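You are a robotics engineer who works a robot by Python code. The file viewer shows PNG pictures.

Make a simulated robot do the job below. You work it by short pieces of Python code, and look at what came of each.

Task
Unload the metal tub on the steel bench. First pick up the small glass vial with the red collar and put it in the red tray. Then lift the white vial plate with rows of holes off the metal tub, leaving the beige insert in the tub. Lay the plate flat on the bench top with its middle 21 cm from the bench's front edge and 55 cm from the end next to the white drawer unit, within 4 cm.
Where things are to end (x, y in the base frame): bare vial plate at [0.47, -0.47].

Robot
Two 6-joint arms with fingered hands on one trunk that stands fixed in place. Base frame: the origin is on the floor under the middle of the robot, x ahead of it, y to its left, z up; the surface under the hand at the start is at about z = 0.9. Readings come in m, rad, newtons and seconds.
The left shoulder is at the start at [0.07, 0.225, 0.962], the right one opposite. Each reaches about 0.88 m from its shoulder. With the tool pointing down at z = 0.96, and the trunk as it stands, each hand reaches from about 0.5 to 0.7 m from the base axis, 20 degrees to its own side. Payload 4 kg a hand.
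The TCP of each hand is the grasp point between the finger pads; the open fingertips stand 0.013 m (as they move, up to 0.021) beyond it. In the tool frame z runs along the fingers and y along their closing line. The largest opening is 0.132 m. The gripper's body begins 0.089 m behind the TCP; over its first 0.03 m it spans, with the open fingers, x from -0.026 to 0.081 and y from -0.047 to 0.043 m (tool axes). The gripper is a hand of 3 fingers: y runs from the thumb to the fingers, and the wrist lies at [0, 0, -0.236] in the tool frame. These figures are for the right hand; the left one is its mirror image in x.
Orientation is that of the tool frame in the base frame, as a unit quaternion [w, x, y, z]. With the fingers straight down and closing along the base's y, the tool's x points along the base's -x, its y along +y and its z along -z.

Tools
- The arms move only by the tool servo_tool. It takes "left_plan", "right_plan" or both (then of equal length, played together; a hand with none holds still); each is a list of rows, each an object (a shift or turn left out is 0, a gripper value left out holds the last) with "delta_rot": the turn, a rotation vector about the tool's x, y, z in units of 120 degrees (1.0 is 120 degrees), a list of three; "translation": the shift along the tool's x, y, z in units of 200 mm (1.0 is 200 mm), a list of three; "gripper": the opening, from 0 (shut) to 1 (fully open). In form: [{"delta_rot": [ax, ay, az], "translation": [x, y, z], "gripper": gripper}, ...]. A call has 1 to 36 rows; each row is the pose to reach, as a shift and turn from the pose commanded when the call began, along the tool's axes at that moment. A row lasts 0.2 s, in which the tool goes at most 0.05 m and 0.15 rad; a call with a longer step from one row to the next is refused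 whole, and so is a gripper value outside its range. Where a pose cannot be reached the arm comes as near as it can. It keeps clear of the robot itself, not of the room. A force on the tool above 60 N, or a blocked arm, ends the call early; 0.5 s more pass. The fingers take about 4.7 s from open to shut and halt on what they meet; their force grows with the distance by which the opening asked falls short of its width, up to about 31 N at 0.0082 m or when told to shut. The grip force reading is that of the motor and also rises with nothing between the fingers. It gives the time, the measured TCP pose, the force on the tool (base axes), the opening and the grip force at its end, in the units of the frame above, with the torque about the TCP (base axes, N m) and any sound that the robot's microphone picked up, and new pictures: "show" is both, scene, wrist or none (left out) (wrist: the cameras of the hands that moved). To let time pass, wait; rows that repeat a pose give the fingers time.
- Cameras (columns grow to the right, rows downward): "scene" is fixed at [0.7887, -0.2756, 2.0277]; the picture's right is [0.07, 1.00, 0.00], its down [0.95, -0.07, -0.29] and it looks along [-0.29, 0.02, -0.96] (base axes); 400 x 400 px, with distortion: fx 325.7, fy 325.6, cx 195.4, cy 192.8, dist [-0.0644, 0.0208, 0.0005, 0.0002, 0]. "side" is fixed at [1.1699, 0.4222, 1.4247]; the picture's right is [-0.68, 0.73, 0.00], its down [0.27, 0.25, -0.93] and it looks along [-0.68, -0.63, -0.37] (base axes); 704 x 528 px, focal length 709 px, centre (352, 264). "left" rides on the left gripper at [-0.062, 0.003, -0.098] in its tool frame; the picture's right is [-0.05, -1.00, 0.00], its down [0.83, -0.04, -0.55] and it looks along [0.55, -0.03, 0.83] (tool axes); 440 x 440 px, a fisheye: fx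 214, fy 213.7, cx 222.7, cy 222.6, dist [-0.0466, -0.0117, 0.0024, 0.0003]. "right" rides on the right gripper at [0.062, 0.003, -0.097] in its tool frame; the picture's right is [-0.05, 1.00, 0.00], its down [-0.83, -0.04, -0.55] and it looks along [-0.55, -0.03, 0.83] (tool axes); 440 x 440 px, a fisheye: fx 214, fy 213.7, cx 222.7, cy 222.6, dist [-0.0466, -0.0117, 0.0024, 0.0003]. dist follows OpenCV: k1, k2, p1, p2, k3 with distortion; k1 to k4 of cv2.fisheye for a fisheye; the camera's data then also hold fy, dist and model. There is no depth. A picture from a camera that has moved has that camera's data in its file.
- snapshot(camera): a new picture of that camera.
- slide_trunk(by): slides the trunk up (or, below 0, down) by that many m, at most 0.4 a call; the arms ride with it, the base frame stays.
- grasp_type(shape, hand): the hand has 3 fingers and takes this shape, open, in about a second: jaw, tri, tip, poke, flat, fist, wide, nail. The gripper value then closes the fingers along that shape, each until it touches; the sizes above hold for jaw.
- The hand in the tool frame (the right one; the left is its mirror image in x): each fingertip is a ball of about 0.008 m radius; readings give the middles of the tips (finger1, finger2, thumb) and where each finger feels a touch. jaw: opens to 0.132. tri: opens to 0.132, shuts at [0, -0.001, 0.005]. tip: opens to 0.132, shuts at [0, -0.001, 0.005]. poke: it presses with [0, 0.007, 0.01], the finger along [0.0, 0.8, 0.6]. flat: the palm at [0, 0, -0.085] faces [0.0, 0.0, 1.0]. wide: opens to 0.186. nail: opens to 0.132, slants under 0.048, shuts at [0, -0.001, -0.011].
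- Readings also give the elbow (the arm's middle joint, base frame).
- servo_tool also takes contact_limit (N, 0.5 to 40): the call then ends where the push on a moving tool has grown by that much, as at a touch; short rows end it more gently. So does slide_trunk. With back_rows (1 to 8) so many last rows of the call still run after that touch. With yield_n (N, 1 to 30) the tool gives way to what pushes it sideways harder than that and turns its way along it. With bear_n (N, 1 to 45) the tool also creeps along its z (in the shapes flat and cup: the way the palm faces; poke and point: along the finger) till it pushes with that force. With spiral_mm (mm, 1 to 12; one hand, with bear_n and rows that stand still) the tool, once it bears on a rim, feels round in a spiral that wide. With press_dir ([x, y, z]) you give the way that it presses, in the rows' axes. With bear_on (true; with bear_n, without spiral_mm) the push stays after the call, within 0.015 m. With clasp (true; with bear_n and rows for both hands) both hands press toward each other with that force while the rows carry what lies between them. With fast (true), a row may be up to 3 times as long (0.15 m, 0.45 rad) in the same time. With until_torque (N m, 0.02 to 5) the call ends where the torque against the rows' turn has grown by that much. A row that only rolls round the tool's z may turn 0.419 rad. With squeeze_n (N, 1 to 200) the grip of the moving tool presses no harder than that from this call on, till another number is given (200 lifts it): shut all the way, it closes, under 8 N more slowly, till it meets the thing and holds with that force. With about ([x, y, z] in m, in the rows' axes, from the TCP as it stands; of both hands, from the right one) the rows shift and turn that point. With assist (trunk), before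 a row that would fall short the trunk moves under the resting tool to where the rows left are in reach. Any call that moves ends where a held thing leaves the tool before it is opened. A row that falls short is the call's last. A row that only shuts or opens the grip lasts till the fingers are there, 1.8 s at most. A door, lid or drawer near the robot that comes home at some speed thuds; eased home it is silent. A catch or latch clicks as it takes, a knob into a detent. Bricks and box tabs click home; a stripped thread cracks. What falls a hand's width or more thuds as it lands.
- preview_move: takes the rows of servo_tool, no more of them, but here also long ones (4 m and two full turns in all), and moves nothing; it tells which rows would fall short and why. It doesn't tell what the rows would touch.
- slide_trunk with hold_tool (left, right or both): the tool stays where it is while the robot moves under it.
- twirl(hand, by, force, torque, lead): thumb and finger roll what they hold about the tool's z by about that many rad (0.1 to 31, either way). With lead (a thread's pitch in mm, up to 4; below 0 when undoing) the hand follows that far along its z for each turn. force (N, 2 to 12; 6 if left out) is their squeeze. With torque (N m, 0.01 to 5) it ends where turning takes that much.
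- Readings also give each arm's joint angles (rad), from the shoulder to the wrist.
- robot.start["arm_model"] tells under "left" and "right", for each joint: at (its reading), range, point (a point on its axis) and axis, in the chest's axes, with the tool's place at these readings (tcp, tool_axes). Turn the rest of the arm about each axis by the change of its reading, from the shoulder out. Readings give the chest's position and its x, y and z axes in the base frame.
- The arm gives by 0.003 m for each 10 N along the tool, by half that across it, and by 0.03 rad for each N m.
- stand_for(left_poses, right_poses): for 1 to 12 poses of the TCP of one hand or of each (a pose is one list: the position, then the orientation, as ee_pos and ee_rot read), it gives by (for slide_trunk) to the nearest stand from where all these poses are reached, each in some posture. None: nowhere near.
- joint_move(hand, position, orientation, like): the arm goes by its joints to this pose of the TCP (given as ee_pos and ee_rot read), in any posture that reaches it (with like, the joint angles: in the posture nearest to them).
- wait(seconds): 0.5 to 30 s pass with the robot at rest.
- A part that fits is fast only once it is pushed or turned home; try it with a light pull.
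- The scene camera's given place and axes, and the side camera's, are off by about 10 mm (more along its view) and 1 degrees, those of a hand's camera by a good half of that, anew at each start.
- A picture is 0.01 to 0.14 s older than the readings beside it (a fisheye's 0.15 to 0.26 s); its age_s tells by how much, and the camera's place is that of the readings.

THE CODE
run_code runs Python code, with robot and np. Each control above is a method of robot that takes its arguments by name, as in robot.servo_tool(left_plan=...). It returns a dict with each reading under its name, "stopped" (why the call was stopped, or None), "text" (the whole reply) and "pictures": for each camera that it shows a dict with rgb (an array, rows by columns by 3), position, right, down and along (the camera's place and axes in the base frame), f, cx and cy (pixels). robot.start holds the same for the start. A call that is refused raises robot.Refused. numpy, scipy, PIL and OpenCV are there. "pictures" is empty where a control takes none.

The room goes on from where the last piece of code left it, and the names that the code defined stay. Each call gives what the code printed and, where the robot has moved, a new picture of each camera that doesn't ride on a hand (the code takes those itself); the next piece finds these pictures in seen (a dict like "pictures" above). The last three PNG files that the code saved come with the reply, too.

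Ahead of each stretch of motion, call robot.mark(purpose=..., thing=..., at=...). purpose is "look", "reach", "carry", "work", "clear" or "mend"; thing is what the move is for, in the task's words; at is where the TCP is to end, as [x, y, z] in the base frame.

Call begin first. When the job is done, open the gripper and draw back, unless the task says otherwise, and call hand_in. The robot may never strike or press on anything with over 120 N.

Request:
begin()

```text
The code runs in /workdir/runs/start0.
time: 0.0
left_ee_pos: [0.5482, 0.2251, 1.0332]
left_ee_rot: [-0.001, 0.0, 1.0, -0.001]
left_force: [-0.6, -0.6, -0.4]
left_ft_torque: [0.0, 0.0, 0.04]
left_width: 0.1319
left_grip_force: 0.1
left_shape: jaw
left_fingertips: [[-0.0118, 0.0732, 0.0042], [0.012, 0.0742, 0.0058], [0.0, -0.075, 0.0033]]
left_joint angles: [2.803, 0.0, 0.0, 1.248, 0.0, -1.536, 1.571]
left_elbow: [0.206, 0.226, 1.2552]
right_ee_pos: [0.4228, -0.4674, 1.1446]
right_ee_rot: [-0.02, 0.0, 1.0, -0.001]
right_force: [0.1, 0.1, -0.5]
right_ft_torque: [0.02, 0.0, 0.0]
right_width: 0.132
right_grip_force: 0.0
right_shape: jaw
right_fingertips: [[0.0117, 0.0736, 0.0046], [-0.0121, 0.0745, 0.0052], [0.0006, -0.0752, 0.0041]]
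right_joint angles: [3.0, 0.475, 0.0, 0.965, -0.52, -1.988, -1.862]
right_elbow: [0.1394, -0.3712, 1.2445]
trunk travel left (down, up): [-0.495, 0.345]
chest position: [0.0181, 0.0004, 0.9615]
chest axes: [[0.9998, -0.0002, -0.0191], [0.0002, 1.0, 0.0], [0.0191, 0.0, 0.9998]]
at 0 s; pictures: scene, side
```

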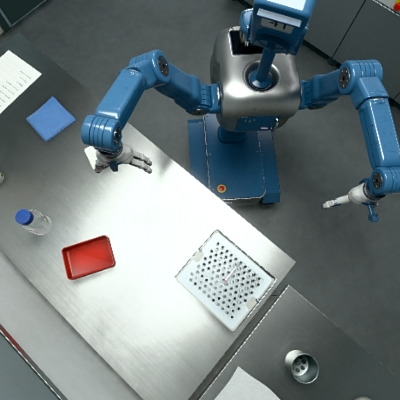

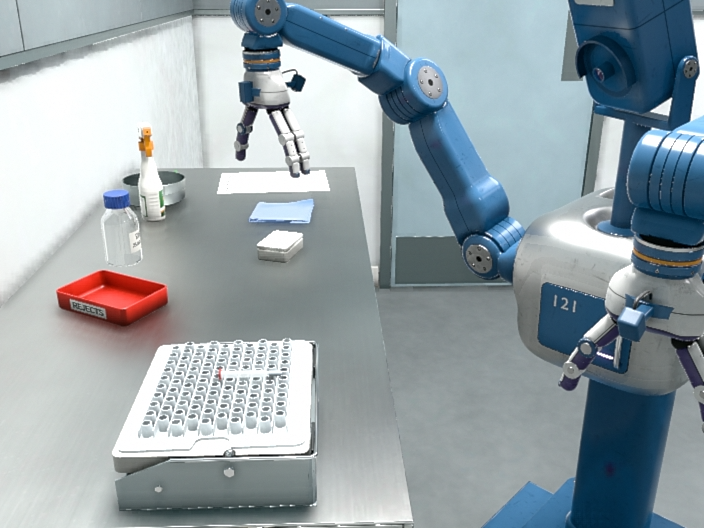

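```python
from PIL import Image
import cv2
print(robot.start.keys())
P=robot.start['pictures']
for k,v in P.items():
    print(k,{a:b for a,b in v.items() if a!='rgb'})
def crop(p,box,s,name):
    im=Image.fromarray(np.asarray(p['rgb']).astype(np.uint8)).crop(box)
    im=im.resize((im.width*s,im.height*s),Image.BICUBIC); im.save(name)
crop(P['side'],(100,320,340,528),5,'a.png')
crop(P['scene'],(160,215,300,350),8,'b.png')
crop(P['scene'],(0,0,400,400),3,'c.png')
print(robot.start['arm_model'])
```

```text
dict_keys(['stopped', 'text', 'time', 'left_ee_pos', 'left_ee_rot', 'left_force', 'left_ft_torque', 'left_width', 'left_grip_force', 'left_shape', 'left_fingertips', 'left_joint angles', 'left_elbow', 'right_ee_pos', 'right_ee_rot', 'right_force', 'right_ft_torque', 'right_width', 'right_grip_force', 'right_shape', 'right_fingertips', 'right_joint angles', 'right_elbow', 'trunk travel left (down, up)', 'chest position', 'chest axes', 'pictures', 'arm_model'])
scene {'position': array([ 0.7887, -0.2756,  2.0277]), 'right': array([0.0682, 0.9977, 0.    ]), 'down': array([ 0.9545, -0.0653, -0.291 ]), 'along': array([-0.2903,  0.0198, -0.9567]), 'f': 325.7, 'cx': 195.4, 'cy': 192.8, 'fy': 325.6, 'dist': array([-0.0644,  0.0208,  0.0005,  0.0002,  0.    ]), 'model': 'radial', 'age_s': 0.124}
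right {'position': array([ 0.3656, -0.4623,  1.2429]), 'right': array([ 0.049 ,  0.9988, -0.0035]), 'down': array([ 0.8531, -0.04  ,  0.5202]), 'along': array([ 0.5195, -0.0284, -0.854 ]), 'f': 214.0, 'cx': 222.7, 'cy': 222.6, 'fy': 213.7, 'dist': array([-0.0466, -0.0117,  0.0024,  0.0003]), 'model': 'fisheye', 'age_s': 0.229}
left {'position': array([0.6105, 0.2278, 1.1312]), 'right': array([ 5.190e-02, -9.987e-01, -9.000e-04]), 'down': array([-0.8307, -0.0436,  0.555 ]), 'along': array([-0.5543, -0.0281, -0.8318]), 'f': 214.0, 'cx': 222.7, 'cy': 222.6, 'fy': 213.7, 'dist': array([-0.0466, -0.0117,  0.0024,  0.0003]), 'model': 'fisheye', 'age_s': 0.198}
side {'position': array([1.1699, 0.4222, 1.4247]), 'right': array([-0.6809,  0.7324,  0.    ]), 'down': array([ 0.2722,  0.253 , -0.9284]), 'along': array([-0.6799, -0.6321, -0.3716]), 'f': 709.4, 'cx': 352.0, 'cy': 264.0, 'age_s': 0.111}
{'left': {'at': [2.8023, 0.0, 0.0, 1.24861, 0.0, -1.53606, 1.5708], 'range': [[-1.15192, 2.96706], [-0.40143, 2.56563], [0.0, 0.0], [0.03491, 2.51327], [-2.86234, 2.86234], [-2.00713, 2.00713], [-3.00197, 3.00197]], 'point': [[0.0517, 0.155, 0.0014], [0.0517, 0.225, 0.0014], [0.0821, 0.225, 0.0932], [0.1817, 0.225, 0.2981], [0.2832, 0.225, 0.3283], [0.499, 0.225, 0.3287], [0.5011, 0.225, 0.2738]], 'axis': [[0.0, -1.0, 0.0], [-0.9492, 0.0, 0.3148], [0.0, 0.0, 0.0], [0.0, 1.0, -0.0001], [-1.0, 0.0, -0.002], [0.0, -1.0, 0.0], [-0.0367, 0.0, 0.9993]], 'slides': [False, False, False, False, False, False, False], 'tcp': [0.5077, 0.225, 0.0926], 'tool_axes': [[-0.9993, 0.0, -0.0367], [0.0, 1.0, 0.0], [0.0367, 0.0, -0.9993]]}, 'right': {'at': [3.00074, 0.47403, 0.0, 0.96569, -0.52063, -1.98723, -1.86244], 'range': [[-1.15192, 2.96706], [-0.40143, 2.56563], [0.0, 0.0], [0.03491, 2.51327], [-2.86234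, 2.86234], [-2.00713, 2.00713], [-3.00197, 3.00197]], 'point': [[0.0517, -0.155, 0.0014], [0.0517, -0.225, 0.0014], [0.0621, -0.2692, 0.0869], [0.1163, -0.3722, 0.2826], [0.1912, -0.4099, 0.3474], [0.3806, -0.4659, 0.4343], [0.3805, -0.466, 0.3793]], 'axis': [[0.0, -1.0, 0.0], [0.9926, 0.0, -0.1214], [0.0, 0.0, 0.0], [0.0554, 0.8897, 0.4531], [0.8778, -0.2597, 0.4026], [-0.2848, -0.9586, 0.0026], [-0.0027, -0.0019, -1.0]], 'slides': [False, False, False, False, False, False, False], 'tcp': [0.38, -0.4664, 0.1979], 'tool_axes': [[-1.0, -0.0028, 0.0027], [-0.0028, 1.0, -0.0019], [-0.0027, -0.0019, -1.0]]}}
at 0 s; pictures: a.png, b.png, c.png
```

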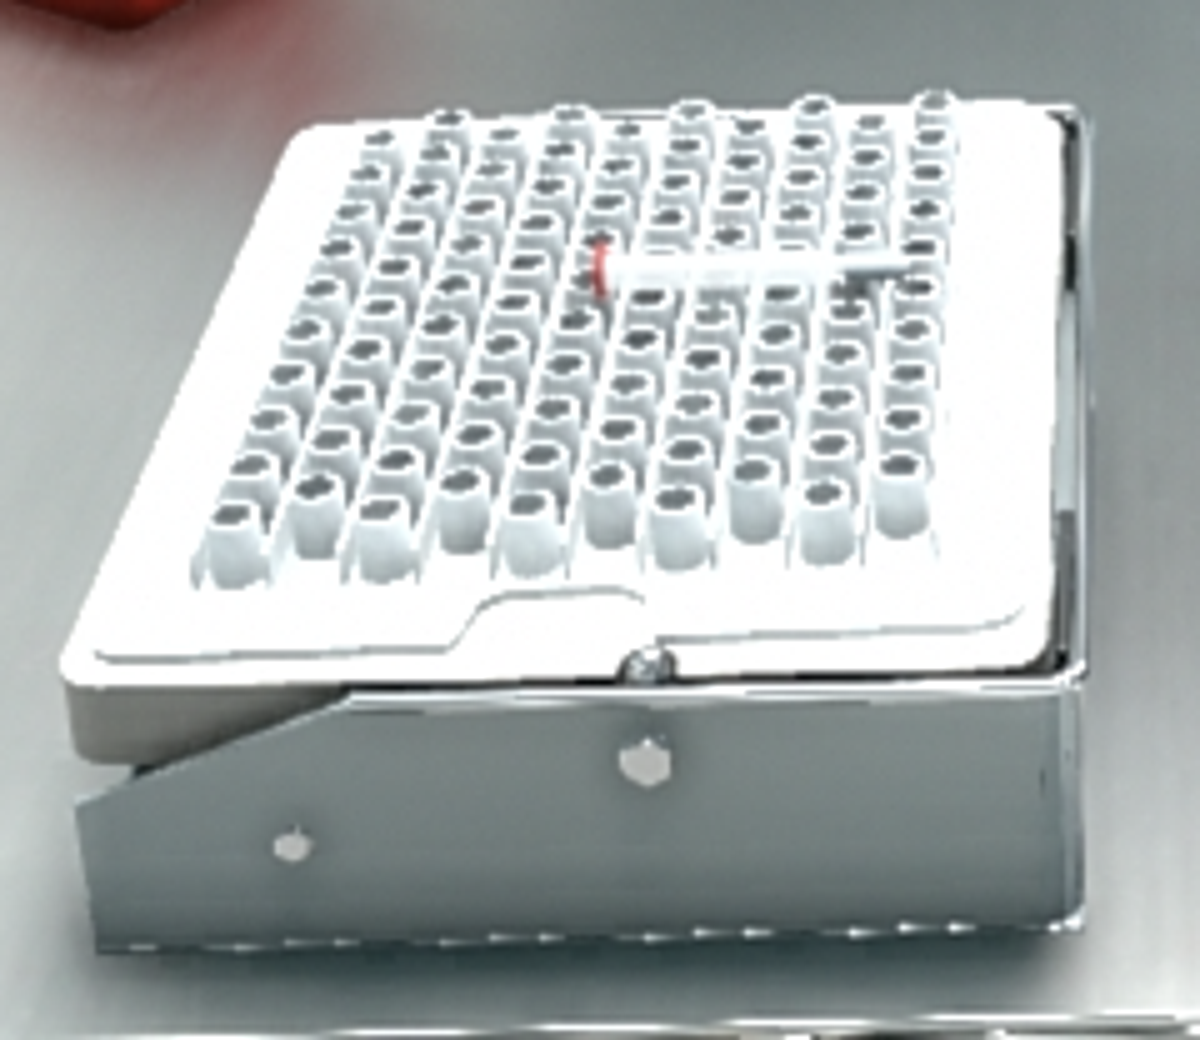

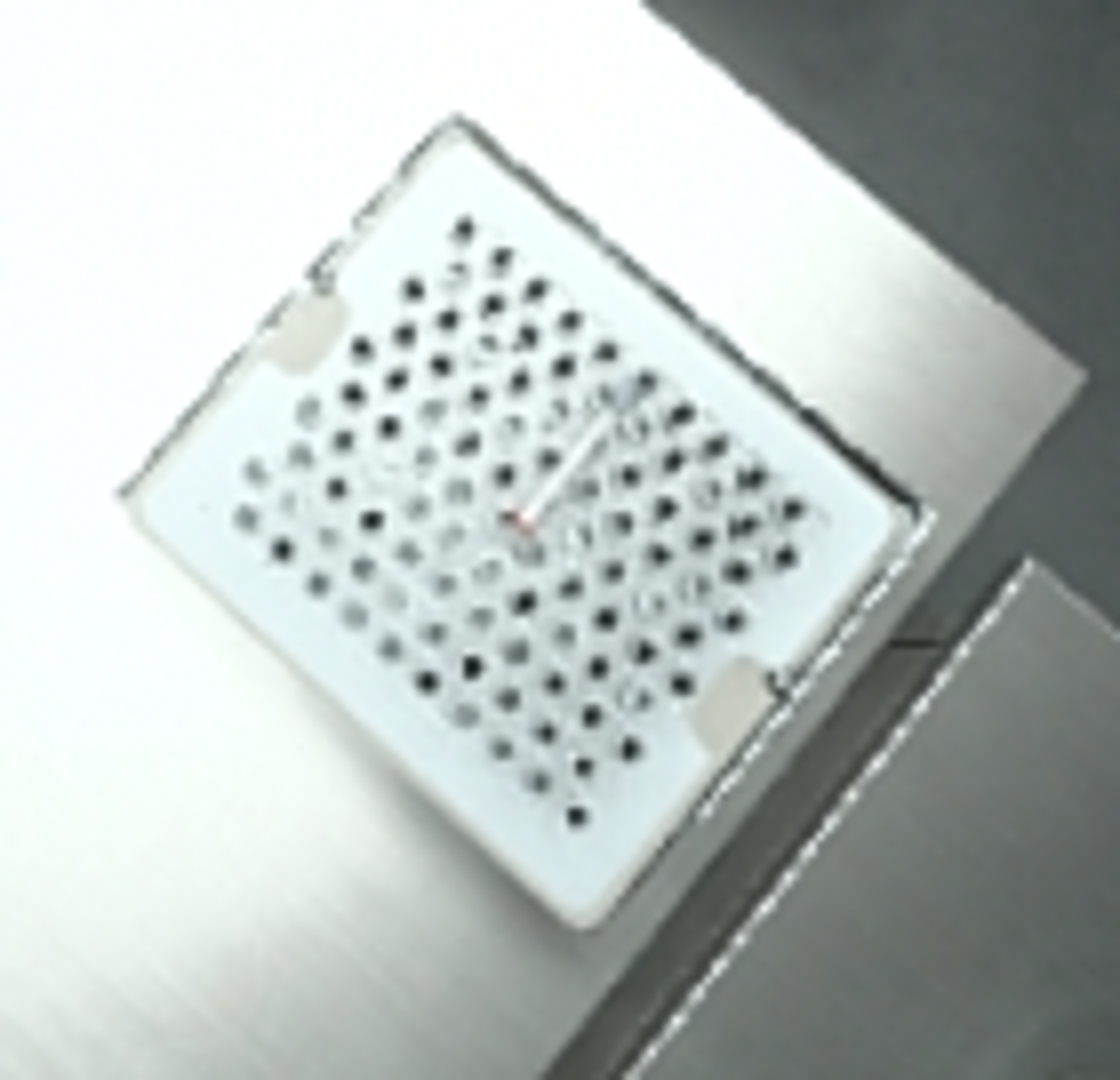

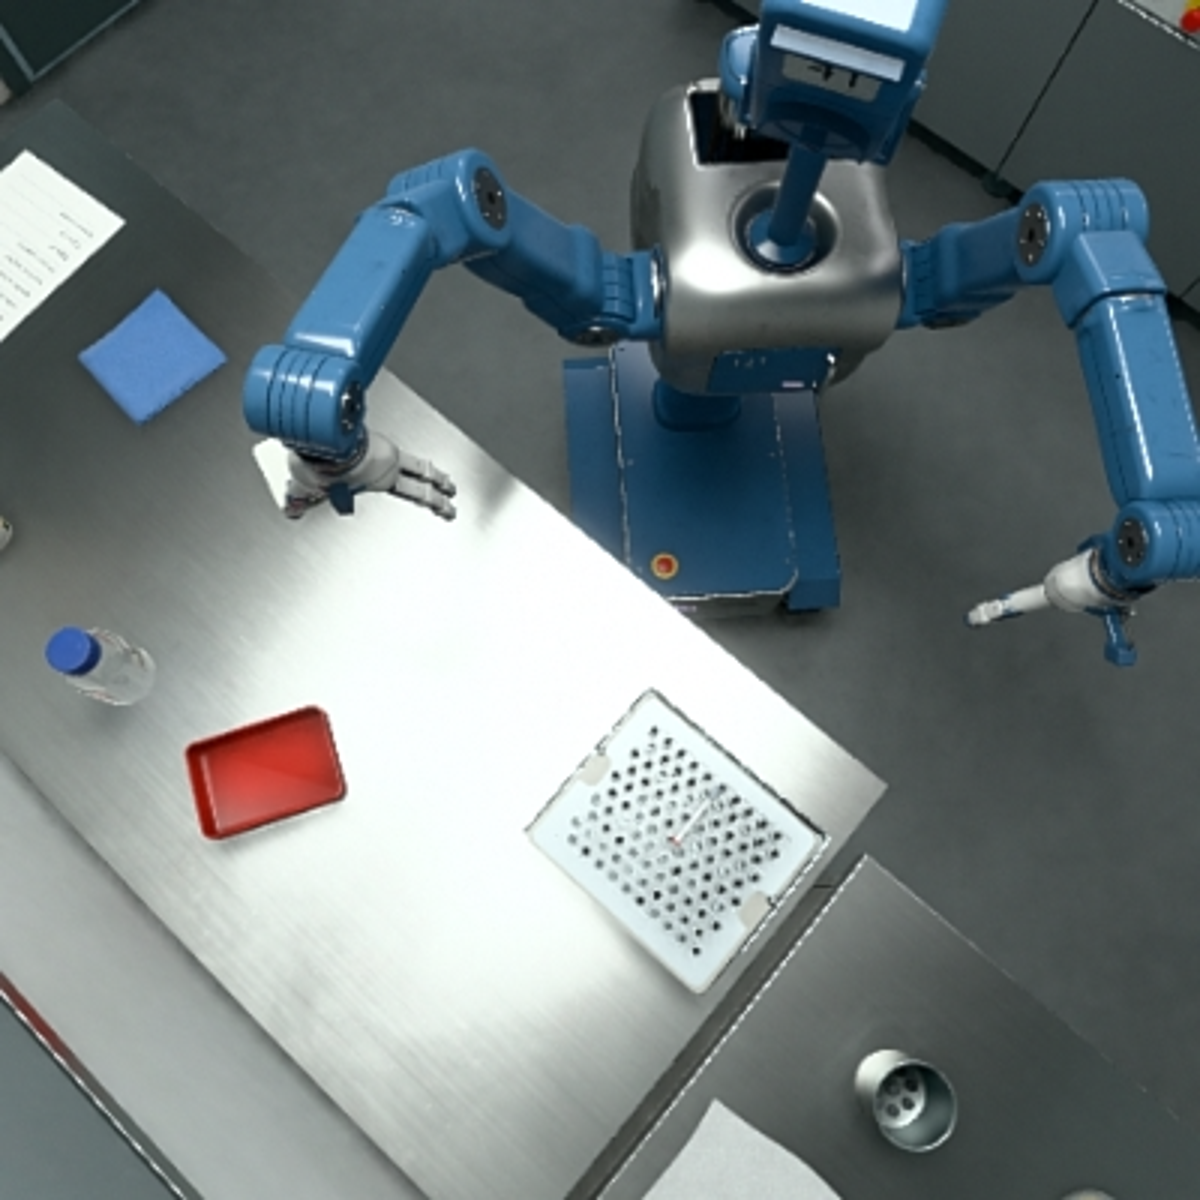

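```python
from scipy.spatial.transform import Rotation as Rot
def Kof(p): return np.array([[p['f'],0,p['cx']],[0,p.get('fy',p['f']),p['cy']],[0,0,1.]])
def Rof(p): return np.array([p['right'],p['down'],p['along']],float).T
def ray(p,u,v):
    pt=np.array([[[u,v]]],float)
    m=p.get('model')
    if m=='fisheye': n=cv2.fisheye.undistortPoints(pt,Kof(p),np.array(p['dist'],float))[0,0]
    elif m=='radial': n=cv2.undistortPoints(pt,Kof(p),np.array(p['dist'],float))[0,0]
    else: n=np.array([(u-p['cx'])/p['f'],(v-p['cy'])/p['f']])
    d=Rof(p)@np.array([n[0],n[1],1]); return np.array(p['position'],float),d/np.linalg.norm(d)
def proj(p,X):
    X=np.atleast_2d(np.array(X,float)); c=(X-p['position'])@Rof(p)
    m=p.get('model')
    if m=='fisheye':
        r=np.hypot(c[:,0],c[:,1]); th=np.arctan2(r,c[:,2]); k=p['dist']
        td=th*(1+k[0]*th**2+k[1]*th**4+k[2]*th**6+k[3]*th**8)
        return np.c_[p['f']*td*c[:,0]/r+p['cx'],p['fy']*td*c[:,1]/r+p['cy']]
    if m=='radial': return cv2.projectPoints(c,np.zeros(3),np.zeros(3),Kof(p),np.array(p['dist'],float))[0][:,0]
    return np.c_[p['f']*c[:,0]/c[:,2]+p['cx'],p['f']*c[:,1]/c[:,2]+p['cy']]
def onz(p,u,v,z):
    o,d=ray(p,u,v); return o+d*(z-o[2])/d[2]
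def tri(*obs):
    A=np.zeros((3,3));b=np.zeros(3);rs=[]
    for p,u,v in obs:
        o,d=ray(p,u,v);M=np.eye(3)-np.outer(d,d);A+=M;b+=M@o;rs.append((o,M))
    X=np.linalg.solve(A,b); return X.round(4),[round(float(np.linalg.norm(M@(X-o))),4) for o,M in rs]
S=P['scene'];D=P['side']
sa=lambda x,y:(D,100+(x+.5)/5-.5,320+(y+.5)/5-.5)
sb=lambda x,y:(S,160+(x+.5)/8-.5,215+(y+.5)/8-.5)
sc=lambda x,y:(S,(x+.5)/3-.5,(y+.5)/3-.5)
print('collar',tri(sa(600,268),sb(518,521)))
print('tip',tri(sa(905,265),sb(640,380)))
print('tube near-left',tri(sa(232,514),sb(577,816)))
print('tube near-right',tri(sa(900,465),sb(793,509)))
print('tube far-right',tri(sa(933,101),sb(463,229)))
print('tube far-left',tri(sa(380,138),sb(246,517)))
print('bench corner',tri((D,412,523),sc(886,786)))
print('tray',tri((D,167,288),sc(322,706)),tri((D,126,308),sc(346,795)),tri((D,56,290),sc(208,840)),tri((D,105,270),sc(186,746)))
crop(P['right'],(0,0,440,440),2,'a.png');crop(P['left'],(0,0,440,440),2,'b.png');crop(P['side'],(0,100,420,350),3,'c.png')
```

```text
collar (array([ 0.7551, -0.1815,  1.0011]), [0.0065, 0.0065])
tip (array([ 0.7062, -0.1295,  1.0016]), [0.0058, 0.0058])
tube near-left (array([ 0.8628, -0.1684,  0.9938]), [0.0076, 0.0076])
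tube near-right (array([ 0.7582, -0.0745,  0.9972]), [0.0067, 0.0067])
tube far-right (array([ 0.6417, -0.1922,  0.9965]), [0.0064, 0.0064])
tube far-left (array([ 0.7459, -0.2855,  0.9932]), [0.0066, 0.0066])
bench corner (array([0.7122, 0.0727, 0.9089]), [0.0057, 0.0057])
tray (array([ 0.5825, -0.5583,  0.9408]), [0.0053, 0.0053]) (array([ 0.6805, -0.5283,  0.9469]), [0.0085, 0.0085]) (array([ 0.72  , -0.6802,  0.9453]), [0.0077, 0.0077]) (array([ 0.6154, -0.7099,  0.9413]), [0.0082, 0.0082])
at 0 s; pictures: a.png, b.png, c.png
```

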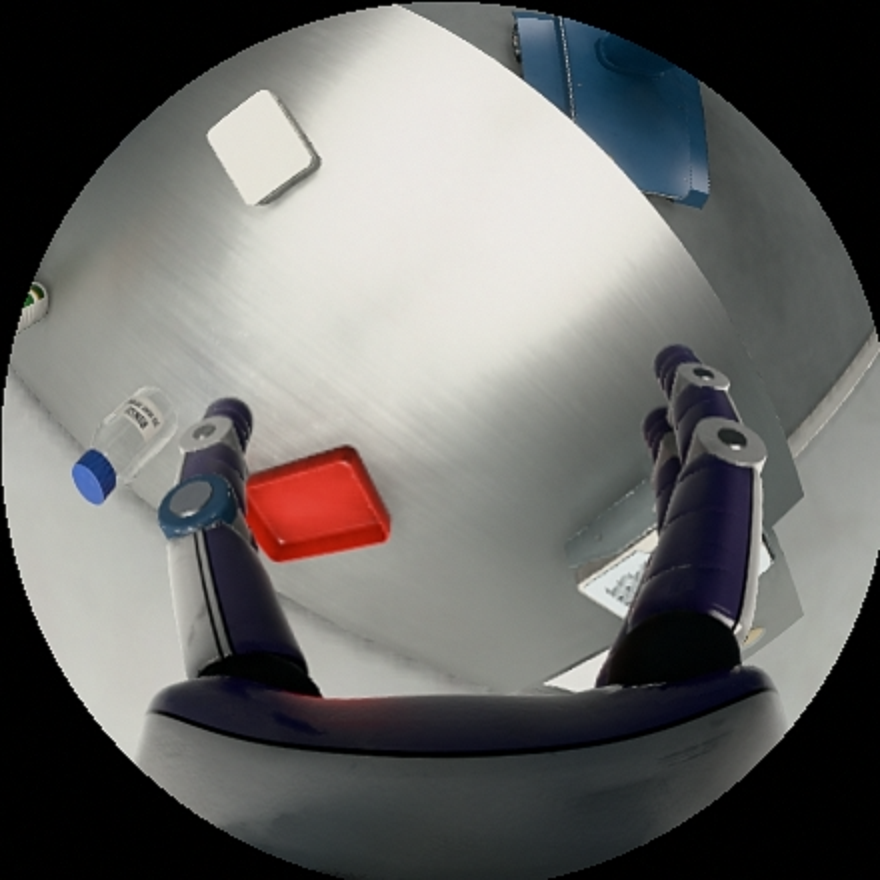

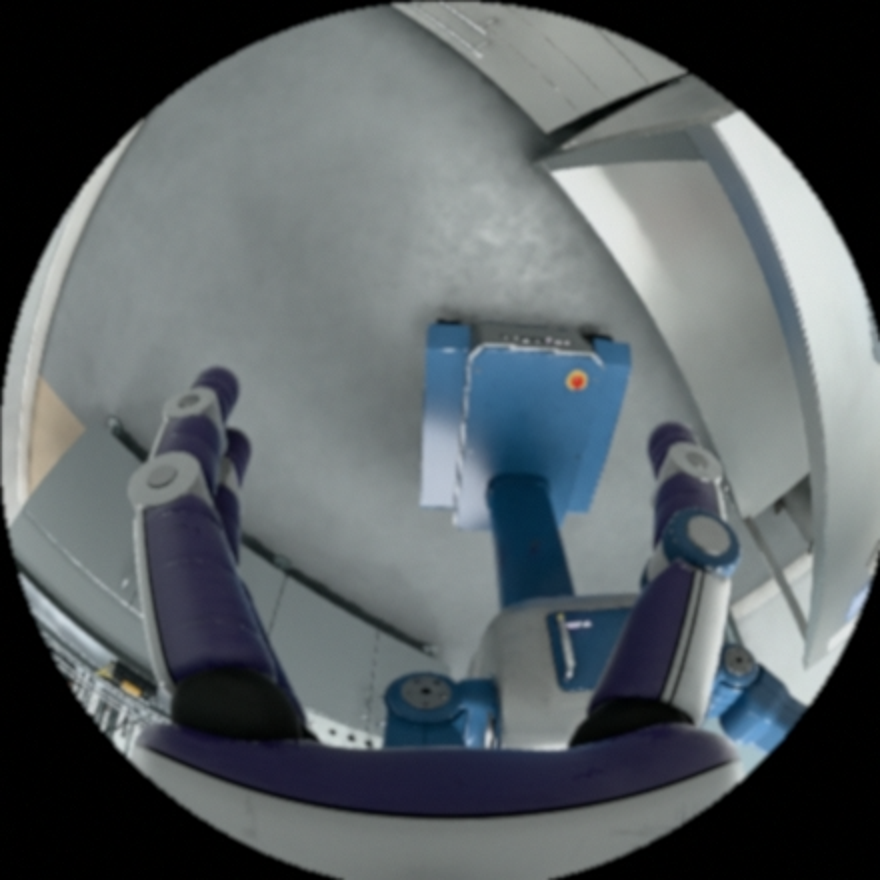

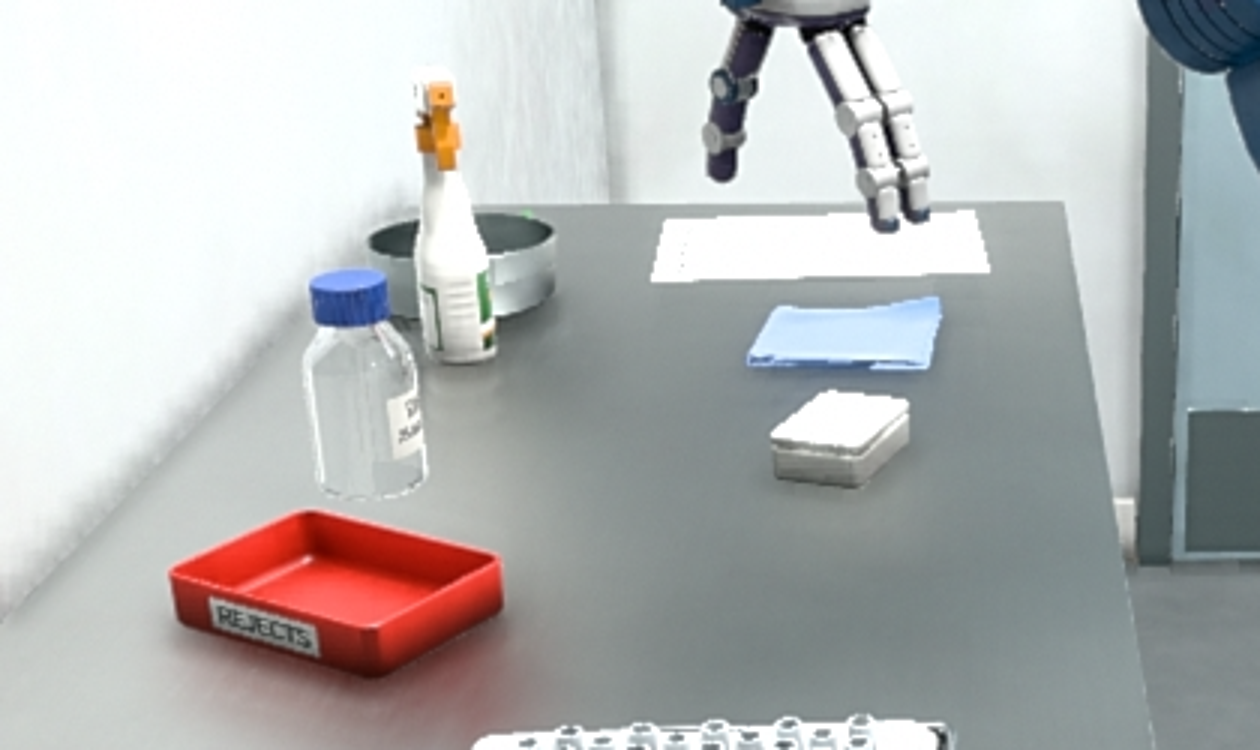

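```python
from PIL import ImageDraw
def Rq(q): return Rot.from_quat([q[1],q[2],q[3],q[0]]).as_matrix()
def qR(R):
    q=Rot.from_matrix(R).as_quat(); return [float(q[3]),float(q[0]),float(q[1]),float(q[2])]
st=robot.start
def tips(r,h='right'): return np.array(r[h+'_ee_pos'])+np.array(r[h+'_fingertips'])@Rq(r[h+'_ee_rot']).T
def view(p,box,s,name=None,pts=None,uv=None,r=3,gain=None):
    a=np.asarray(p['rgb']).astype(np.uint8)
    if gain is not None: a=(255*(a/255.)**gain).astype(np.uint8)
    im=Image.fromarray(a).crop(box)
    im=im.resize((im.width*s,im.height*s),Image.BICUBIC); d=ImageDraw.Draw(im)
    L=[]
    if pts is not None: L+=[(q,'lime') for q in proj(p,pts)]
    if uv is not None: L+=[(q,'red') for q in uv]
    for (u,v),c in L:
        x=(u-box[0]+.5)*s-.5;y=(v-box[1]+.5)*s-.5; d.ellipse([x-r,y-r,x+r,y+r],fill=c)
    if name: im.save(name)
    return im
def row(ims,name):
    W=sum(i.width for i in ims);H=max(i.height for i in ims);o=Image.new('RGB',(W,H));x=0
    for i in ims:o.paste(i,(x,0));x+=i.width
    o.save(name)
T=np.r_[tips(st),tips(st,'left')]
row([view(D,(225,110,325,190),7,pts=T),view(D,(545,320,625,400),7,pts=T)],'a.png')
row([view(S,(85,135,165,185),9,pts=T),view(S,(315,175,385,225),9,pts=T)],'b.png')
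view(P['right'],(80,150,400,300),4,'c.png',pts=T[:3],gain=.6)
print(proj(D,T),proj(S,T),proj(P['right'],T[:3]))
def Rtool(yaw,tilt,roll=0):
    R0=np.diag([-1.,1,-1])
    return Rot.from_euler('z',yaw,degrees=True).as_matrix()@R0@Rot.from_euler('y',-tilt,degrees=True).as_matrix()@Rot.from_euler('x',roll,degrees=True).as_matrix()
print(Rtool(-45,20))
for t in (0,10,15,20,25):
    print(t,robot.stand_for(right_poses=[[.735,-.16,1.0]+qR(Rtool(-45,t))])['text'],robot.stand_for(right_poses=[[.65,-.62,.92]+qR(Rtool(-35,t))])['text'],robot.stand_for(right_poses=[[.752,-.18,.985]+qR(Rtool(45,t))])['text'])
```

```text
[[301.57368443 171.05811255]
 [291.03035566 174.86689242]
 [237.57535763 157.35963168]
 [711.66913675 452.58054553]
 [721.13776367 442.77347146]
 [566.37455538 386.79156251]] [[146.56754863 160.65218497]
 [147.13471316 168.34300049]
 [ 96.1224919  167.46878402]
 [368.02344873 203.65762127]
 [366.48866412 196.70759278]
 [322.97241001 203.11802694]] [[343.14541059 193.060005  ]
 [335.86181167 225.67572542]
 [101.65629932 219.75380847]]
[[-0.66446302  0.70710678  0.24184476]
 [ 0.66446302  0.70710678 -0.24184476]
 [-0.34202014  0.         -0.93969262]]
0 by: None by: None by: None
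10 by: None by: None by: None
15 by: None by: None by: None
20 by: None by: None by: None
25 by: None by: 0.1 by: None
at 0 s; pictures: scene, side, a.png, b.png, c.png
```

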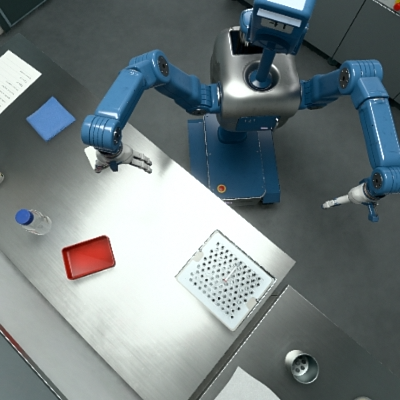

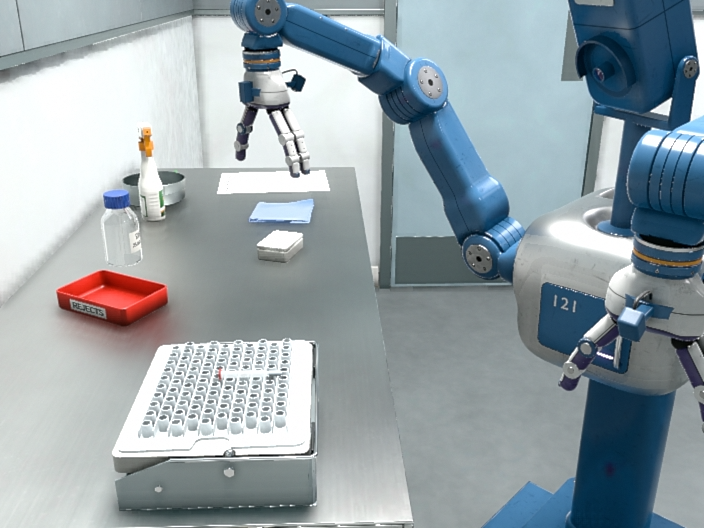

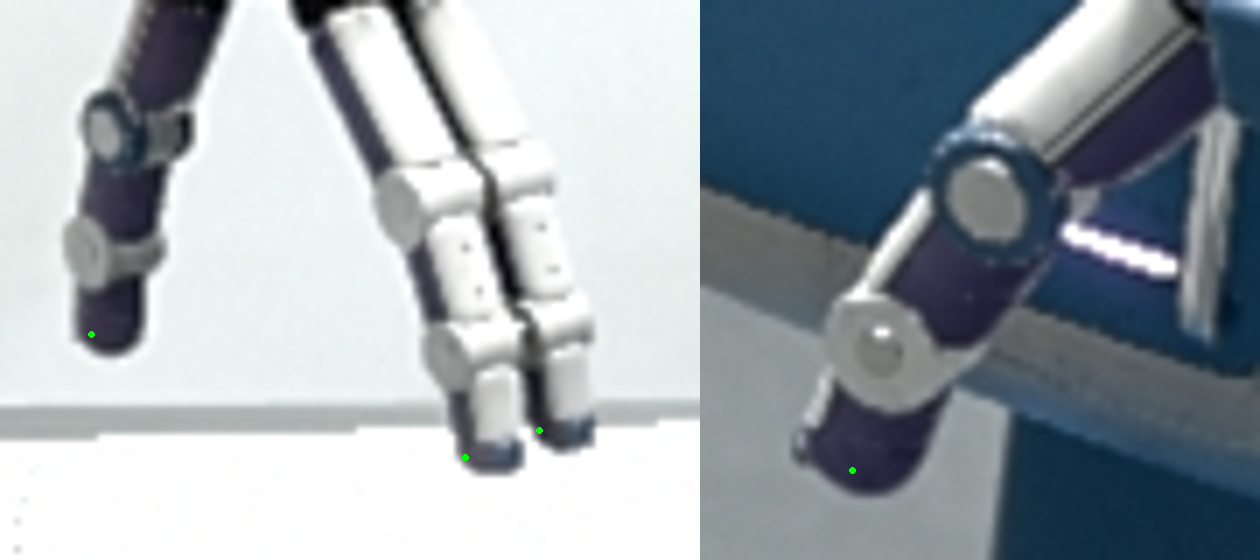

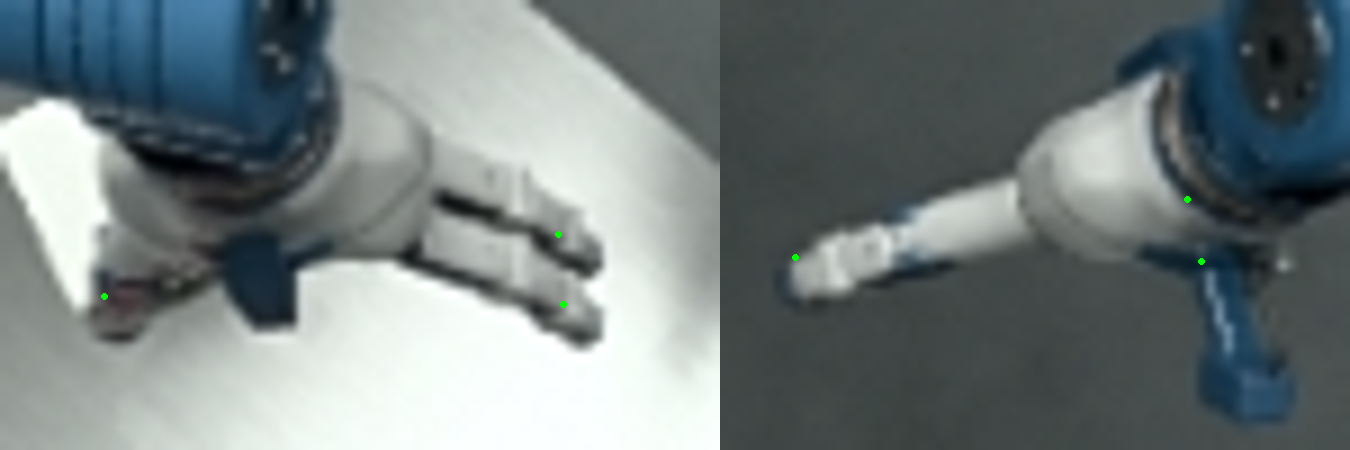

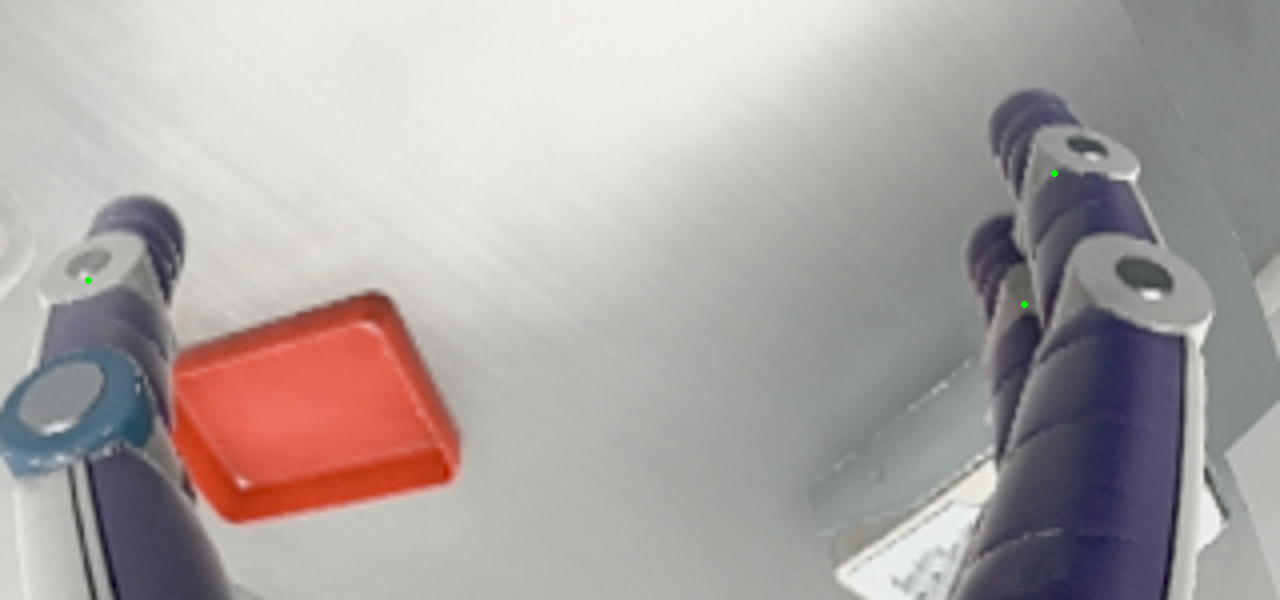

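```python
from scipy.optimize import least_squares
cur=dict(st)
def rows_to(poses,p0,R0,grips=None):
    out=[]
    for i,(p,R) in enumerate(poses):
        r={'translation':(R0.T@(np.array(p)-p0)/.2).tolist(),'delta_rot':(Rot.from_matrix(R0.T@R).as_rotvec()/np.radians(120)).tolist()}
        if grips is not None and grips[i] is not None:r['gripper']=float(grips[i])
        out.append(r)
    return out
p0=np.array(st['right_ee_pos']);R0=Rq(st['right_ee_rot'])
for p,R in [([.735,-.16,1.0],Rtool(-45,20)),([.735,-.16,1.0],Rtool(-45,30)),([.735,-.16,1.0],Rtool(-45,35)),([.752,-.18,.985],Rtool(45,25)),([.752,-.18,.985],Rtool(45,30)),([.752,-.18,.985],Rtool(45,35))]:
    print(robot.preview_move(right_plan=rows_to([(p,R)],p0,R0))['text'], robot.stand_for(right_poses=[p+qR(R)])['text'])
for x in (.66,.67,.68,.69,.70,.71):
    print(x,robot.stand_for(right_poses=[[x,-.2,1.0]+qR(Rtool(0,0))])['text'])
AM=st['arm_model']['right']
def fk(q,cp,cR,full=False):
    T=np.eye(4);pts=[]
    for i in range(7):
        a=np.array(AM['axis'][i]);pt=np.array(AM['point'][i])
        pts.append(cp+cR@(T[:3,:3]@pt+T[:3,3]))
        if np.linalg.norm(a)==0: continue
        R=Rot.from_rotvec(a/np.linalg.norm(a)*(q[i]-AM['at'][i])).as_matrix()
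        M=np.eye(4);M[:3,:3]=R;M[:3,3]=pt-R@pt;T=T@M
    p=cp+cR@(T[:3,:3]@np.array(AM['tcp'])+T[:3,3]);R=cR@T[:3,:3]@np.array(AM['tool_axes']).T
    return (p,R,np.array(pts)) if full else (p,R)
cp=np.array(st['chest position']);cR=np.array(st['chest axes']).T
print(fk(st['right_joint angles'],cp,cR,True))
idx=[0,1,3,4,5,6];rg=np.array(AM['range'])[idx]
def ik(p,R,q0,dz=0):
    def f(x):
        q=np.zeros(7);q[idx]=x;a,b=fk(q,cp+[0,0,dz],cR)
        return np.r_[a-p,.2*Rot.from_matrix(b.T@R).as_rotvec()]
    s=least_squares(f,np.clip(np.array(q0)[idx],rg[:,0]+1e-3,rg[:,1]-1e-3),bounds=(rg[:,0],rg[:,1]))
    q=np.zeros(7);q[idx]=s.x;return q,np.linalg.norm(s.fun)
np.set_printoptions(precision=4,suppress=True,linewidth=150)
for dz in (.1,.2):
  for t in (15,20,25,30,35):
    print(dz,t,ik([.735,-.16,1.0],Rtool(-45,t),st['right_joint angles'],dz),ik([.752,-.18,.985],Rtool(45,t),st['right_joint angles'],dz))
```

```text
right hand would fall short: row 1 (row 1: the arm is stretched; short by 0.055 m and 0.105 rad; the last pose is in reach with the trunk moved by 0.1 m; with assist the robot looks for a place from which the rows are in reach)
right fingertips at the last pose, as now bent (base frame): [[0.779, -0.099, 0.99], [0.795, -0.114, 0.999], [0.682, -0.212, 0.995]] by: None
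right hand would fall short: row 1 (row 1: the arm is stretched; short by 0.005 m and 0.017 rad; the last pose is in reach with the trunk moved by 0.05 m; with assist the robot looks for a place from which the rows are in reach)
right fingertips at the last pose, as now bent (base frame): [[0.78, -0.1, 0.989], [0.795, -0.114, 1.001], [0.682, -0.212, 0.996]] by: 0.2
every row is in reach
right fingertips at the last pose, as now bent (base frame): [[0.781, -0.1, 0.988], [0.795, -0.114, 1.002], [0.682, -0.213, 0.996]] by: 0.3
right hand would fall short: row 1 (row 1: the arm is stretched; short by 0.028 m and 0.052 rad; the last pose is in reach with the trunk moved by 0.05 m; with assist the robot looks for a place from which the rows are in reach)
right fingertips at the last pose, as now bent (base frame): [[0.692, -0.132, 0.975], [0.707, -0.116, 0.985], [0.805, -0.229, 0.981]] by: None
every row is in reach
right fingertips at the last pose, as now bent (base frame): [[0.693, -0.131, 0.974], [0.707, -0.116, 0.986], [0.805, -0.229, 0.981]] by: 0.2
every row is in reach
right fingertips at the last pose, as now bent (base frame): [[0.693, -0.131, 0.973], [0.707, -0.117, 0.987], [0.805, -0.229, 0.981]] by: 0.2
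0.66 by: 0.2
0.67 by: 0.2
0.68 by: None
0.69 by: None
0.7 by: None
0.71 by: None
(array([ 0.40170829, -0.46620716,  1.15179257]), array([[-9.99734987e-01, -1.98519619e-03, -2.25000316e-02],
       [-1.98619133e-03,  1.00000376e+00, -2.02035991e-04],
       [ 2.24951099e-02, -1.61145252e-04, -9.99734694e-01]]), array([[ 0.0697854 , -0.15461034,  0.96191225],
       [ 0.0697714 , -0.22461034,  0.96191225],
       [ 0.08185057, -0.26889596,  1.0471451 ],
       [ 0.13988686, -0.37210158,  1.24162882],
       [ 0.21599306, -0.40990873,  1.30494108],
       [ 0.40698907, -0.46610855,  1.3881307 ],
       [ 0.40580006, -0.46611518,  1.33314434]]))
0.1 15 (array([ 1.927 , -0.167 ,  0.    ,  0.1873, -0.1539, -1.5556, -0.6379]), np.float64(0.006545445160687517)) (array([ 1.8965, -0.0022,  0.    ,  0.1873,  0.1852, -1.4884, -2.346 ]), np.float64(0.00896232650717057))
0.1 20 (array([ 2.0068, -0.1945,  0.    ,  0.3533, -0.2059, -1.4479, -0.5959]), np.float64(7.309864736994222e-10)) (array([ 1.9461,  0.0196,  0.    ,  0.2969,  0.2452, -1.4073, -2.3861]), np.float64(5.337398332517781e-10))
0.1 25 (array([ 2.1306, -0.2275,  0.    ,  0.6084, -0.2532, -1.2746, -0.5318]), np.float64(4.2712885456192477e-13)) (array([ 2.1025,  0.0434,  0.    ,  0.6266,  0.3177, -1.1888, -2.4736]), np.float64(1.995547410376169e-08))
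0.1 30 (array([ 2.1977, -0.2611,  0.    ,  0.755 , -0.3154, -1.159 , -0.4628]), np.float64(4.250641059236295e-11)) (array([ 2.1759,  0.0686,  0.    ,  0.7948,  0.4004, -1.0545, -2.5619]), np.float64(2.5683019438508677e-09))
0.1 35 (array([ 2.2446, -0.2957,  0.    ,  0.8662, -0.3882, -1.066 , -0.3829]), np.float64(1.0689346115737423e-11)) (array([ 2.2255,  0.095 ,  0.    ,  0.9209,  0.4969, -0.9474, -2.6651]), np.float64(1.7865015446695396e-11))
0.2 15 (array([ 1.9301, -0.1764,  0.    ,  0.5026, -0.1581, -1.2732, -0.5804]), np.float64(1.1403137657888843e-08)) (array([ 1.8172, -0.0024,  0.    ,  0.3354,  0.1914, -1.2992, -2.3887]), np.float64(1.8216942291624963e-09))
0.2 20 (array([ 2.0151, -0.2089,  0.    ,  0.6832, -0.2202, -1.1357, -0.5135]), np.float64(3.076879579762849e-09)) (array([ 1.9574,  0.0208,  0.    ,  0.6342,  0.2728, -1.0922, -2.4748]), np.float64(6.163661495277015e-13))
0.2 25 (array([ 2.0698, -0.2425,  0.    ,  0.8078, -0.2944, -1.031 , -0.4338]), np.float64(3.2678208448431745e-11)) (array([ 2.0266,  0.0457,  0.    ,  0.7958,  0.3656, -0.959 , -2.5711]), np.float64(4.262093829750272e-08))
0.2 30 (array([ 2.1083, -0.277 ,  0.    ,  0.905 , -0.3812, -0.9463, -0.3395]), np.float64(6.72904116872561e-11)) (array([ 2.0724,  0.072 ,  0.    ,  0.9164,  0.4755, -0.8538, -2.6872]), np.float64(9.935787170245311e-11))
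0.2 35 (array([ 2.1349, -0.3118,  0.    ,  0.9839, -0.4816, -0.8791, -0.2302]), np.float64(3.5639666295895827e-10)) (array([ 2.1033,  0.0992,  0.    ,  1.0128,  0.606 , -0.7714, -2.8262]), np.float64(2.175397421457571e-09))
at 0 s; pictures: scene, side
```

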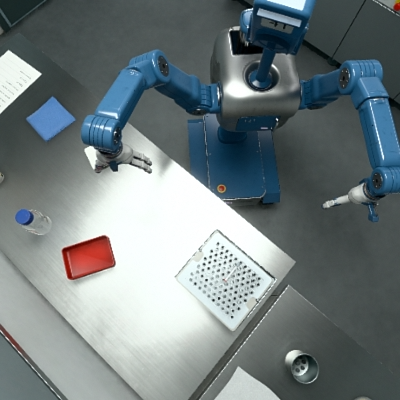

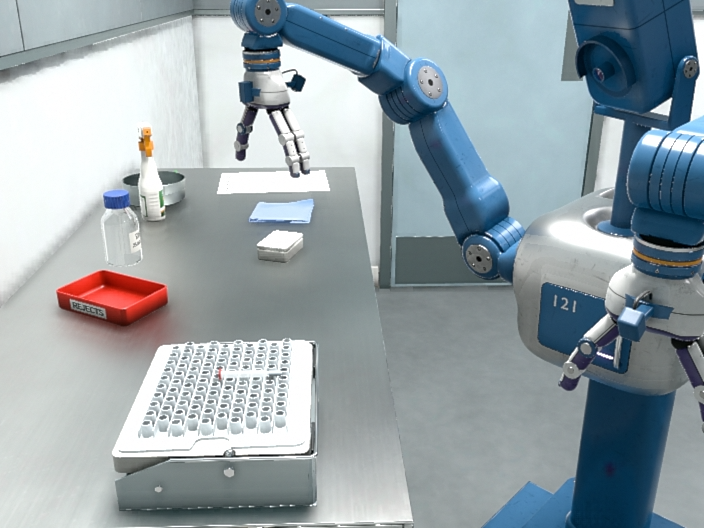

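```python
robot.mark(purpose='reach',thing='small glass vial with the red collar',at=[0.74,-0.16,1.01])
r=robot.slide_trunk(by=0.22,hold_tool='right');print(r['text'])
r1=r; S1=robot.snapshot(camera='scene')['pictures']['scene'];D1=robot.snapshot(camera='side')['pictures']['side'];W1=robot.snapshot(camera='right')['pictures']['right']
r=robot.grasp_type(shape='nail',hand='right');print(r['text'])
cur=r
p0=np.array(cur['right_ee_pos']);R0=Rq(cur['right_ee_rot'])
cp=np.array(cur['chest position']);cR=np.array(cur['chest axes']).T
print(fk(cur['right_joint angles'],cp,cR))
for t in (0,5,10,15,20):
  for p,R in [([.74,-.16,1.01],Rtool(-45,t)),([.757,-.18,.985],Rtool(45,t)),([.65,-.61,.92],Rtool(-35,t))]:
    print(t,p,robot.preview_move(right_plan=rows_to([(p,R)],p0,R0))['text'].split('\n')[0][:150])
r2=r;W2=robot.snapshot(camera='right')['pictures']['right'];D2=robot.snapshot(camera='side')['pictures']['side']
view(W2,(0,0,440,440),2,'a.png',pts=tips(cur));view(D2,(205,60,345,200),7,'b.png',pts=tips(cur))
```

```text
time: 1.0
left_ee_pos: [0.5465, 0.2254, 1.0515]
left_ee_rot: [-0.001, 0.0, 1.0, -0.001]
left_force: [-1.3, 0.7, -0.4]
left_ft_torque: [-0.02, 0.01, 0.01]
left_width: 0.1319
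left_grip_force: 0.1
left_shape: jaw
left_fingertips: [[-0.0118, 0.0732, 0.0042], [0.012, 0.0742, 0.0058], [0.0, -0.075, 0.0033]]
left_joint angles: [2.803, 0.0, 0.0, 1.255, 0.0, -1.532, 1.571]
left_elbow: [0.203, 0.224, 1.2762]
right_ee_pos: [0.428, -0.4659, 1.1405]
right_ee_rot: [-0.034, -0.003, 0.999, 0.002]
right_force: [0.6, -0.9, -0.1]
right_ft_torque: [0.01, 0.0, -0.04]
right_width: 0.132
right_grip_force: 0.1
right_shape: jaw
right_fingertips: [[0.0117, 0.0736, 0.0046], [-0.0121, 0.0745, 0.0052], [0.0006, -0.0752, 0.0041]]
right_joint angles: [3.002, 0.497, 0.0, 1.038, -0.531, -1.948, -1.838]
right_elbow: [0.138, -0.3786, 1.2579]
right hand out of reach, approached as far as the arm can: row 1
trunk travel left (down, up): [-0.513, 0.327]
chest position: [0.019, 0.0004, 0.981]
chest axes: [[0.9998, -0.0002, -0.0191], [0.0002, 1.0, -0.0001], [0.0191, 0.0001, 0.9998]]
time: 1.9
left_ee_pos: [0.5465, 0.2253, 1.0517]
left_ee_rot: [-0.001, 0.0, 1.0, -0.001]
left_force: [-0.1, 0.3, 0.3]
left_ft_torque: [0.01, 0.04, 0.01]
left_width: 0.1319
left_grip_force: 0.0
left_shape: jaw
left_fingertips: [[-0.0118, 0.0732, 0.0042], [0.012, 0.0742, 0.0058], [0.0, -0.075, 0.0033]]
left_joint angles: [2.803, 0.0, 0.0, 1.255, 0.0, -1.532, 1.571]
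left_elbow: [0.203, 0.224, 1.2762]
right_ee_pos: [0.428, -0.4659, 1.1408]
right_ee_rot: [-0.034, -0.003, 0.999, 0.002]
right_force: [0.4, 0.3, -0.8]
right_ft_torque: [0.0, -0.02, 0.03]
right_width: 0.132
right_grip_force: 0.0
right_shape: nail
right_fingertips: [[0.0117, 0.0736, 0.0046], [-0.0121, 0.0745, 0.0052], [0.0006, -0.0752, 0.0041]]
right_joint angles: [3.002, 0.496, 0.0, 1.038, -0.531, -1.948, -1.84]
right_elbow: [0.138, -0.3786, 1.2579]
trunk travel left (down, up): [-0.513, 0.327]
chest position: [0.019, 0.0003, 0.981]
chest axes: [[0.9998, -0.0002, -0.0191], [0.0002, 1.0, 0.0], [0.0191, 0.0, 0.9998]]
(array([ 0.4066, -0.4665,  1.1491]), array([[-0.9987, -0.0072, -0.0494],
       [-0.0074,  1.    ,  0.0036],
       [ 0.0493,  0.004 , -0.9988]]))
0 [0.74, -0.16, 1.01] right hand would fall short: row 1 (row 1: joint 5 at its end (1 is at the shoulder); short by 0.157 m and 0.279 rad; no clear posture reaches the las
0 [0.757, -0.18, 0.985] right hand would fall short: row 1 (row 1: joint 5 at its end (1 is at the shoulder); short by 0.167 m and 0.279 rad; no clear posture reaches the las
0 [0.65, -0.61, 0.92] right hand would fall short: row 1 (row 1: joint 5 at its end (1 is at the shoulder); short by 0.149 m and 0.262 rad; no clear posture reaches the las
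5 [0.74, -0.16, 1.01] right hand would fall short: row 1 (row 1: the arm is stretched; short by 0.131 m and 0.227 rad; no clear posture reaches the last pose from here; it 
5 [0.757, -0.18, 0.985] right hand would fall short: row 1 (row 1: the arm is stretched; short by 0.144 m and 0.244 rad; no clear posture reaches the last pose from here; it 
5 [0.65, -0.61, 0.92] right hand would fall short: row 1 (row 1: the arm is stretched; short by 0.118 m and 0.209 rad; no clear posture reaches the last pose from here; it 
10 [0.74, -0.16, 1.01] right hand would fall short: row 1 (row 1: the arm is stretched; short by 0.103 m and 0.175 rad; the last pose is in reach with the trunk moved by 0.2
10 [0.757, -0.18, 0.985] right hand would fall short: row 1 (row 1: joint 3 at its end (1 is at the shoulder); short by 0.117 m and 0.192 rad; no clear posture reaches the las
10 [0.65, -0.61, 0.92] right hand would fall short: row 1 (row 1: the arm is stretched; short by 0.079 m and 0.14 rad; no clear posture reaches the last pose from here; it d
15 [0.74, -0.16, 1.01] right hand would fall short: row 1 (row 1: the arm is stretched; short by 0.078 m and 0.14 rad; the last pose is in reach with the trunk moved by 0.15
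15 [0.757, -0.18, 0.985] right hand would fall short: row 1 (row 1: the arm is stretched; short by 0.086 m and 0.157 rad; the last pose is in reach with the trunk moved by 0.1
15 [0.65, -0.61, 0.92] right hand would fall short: row 1 (row 1: the arm is stretched; short by 0.026 m and 0.052 rad; the last pose is in reach with the trunk moved by 0.0
20 [0.74, -0.16, 1.01] right hand would fall short: row 1 (row 1: the arm is stretched; short by 0.05 m and 0.087 rad; the last pose is in reach with the trunk moved by 0.1 
20 [0.757, -0.18, 0.985] right hand would fall short: row 1 (row 1: the arm is stretched; short by 0.055 m and 0.105 rad; the last pose is in reach with the trunk moved by 0.1
20 [0.65, -0.61, 0.92] every row is in reach
at 2 s; pictures: scene, side, a.png, b.png
```

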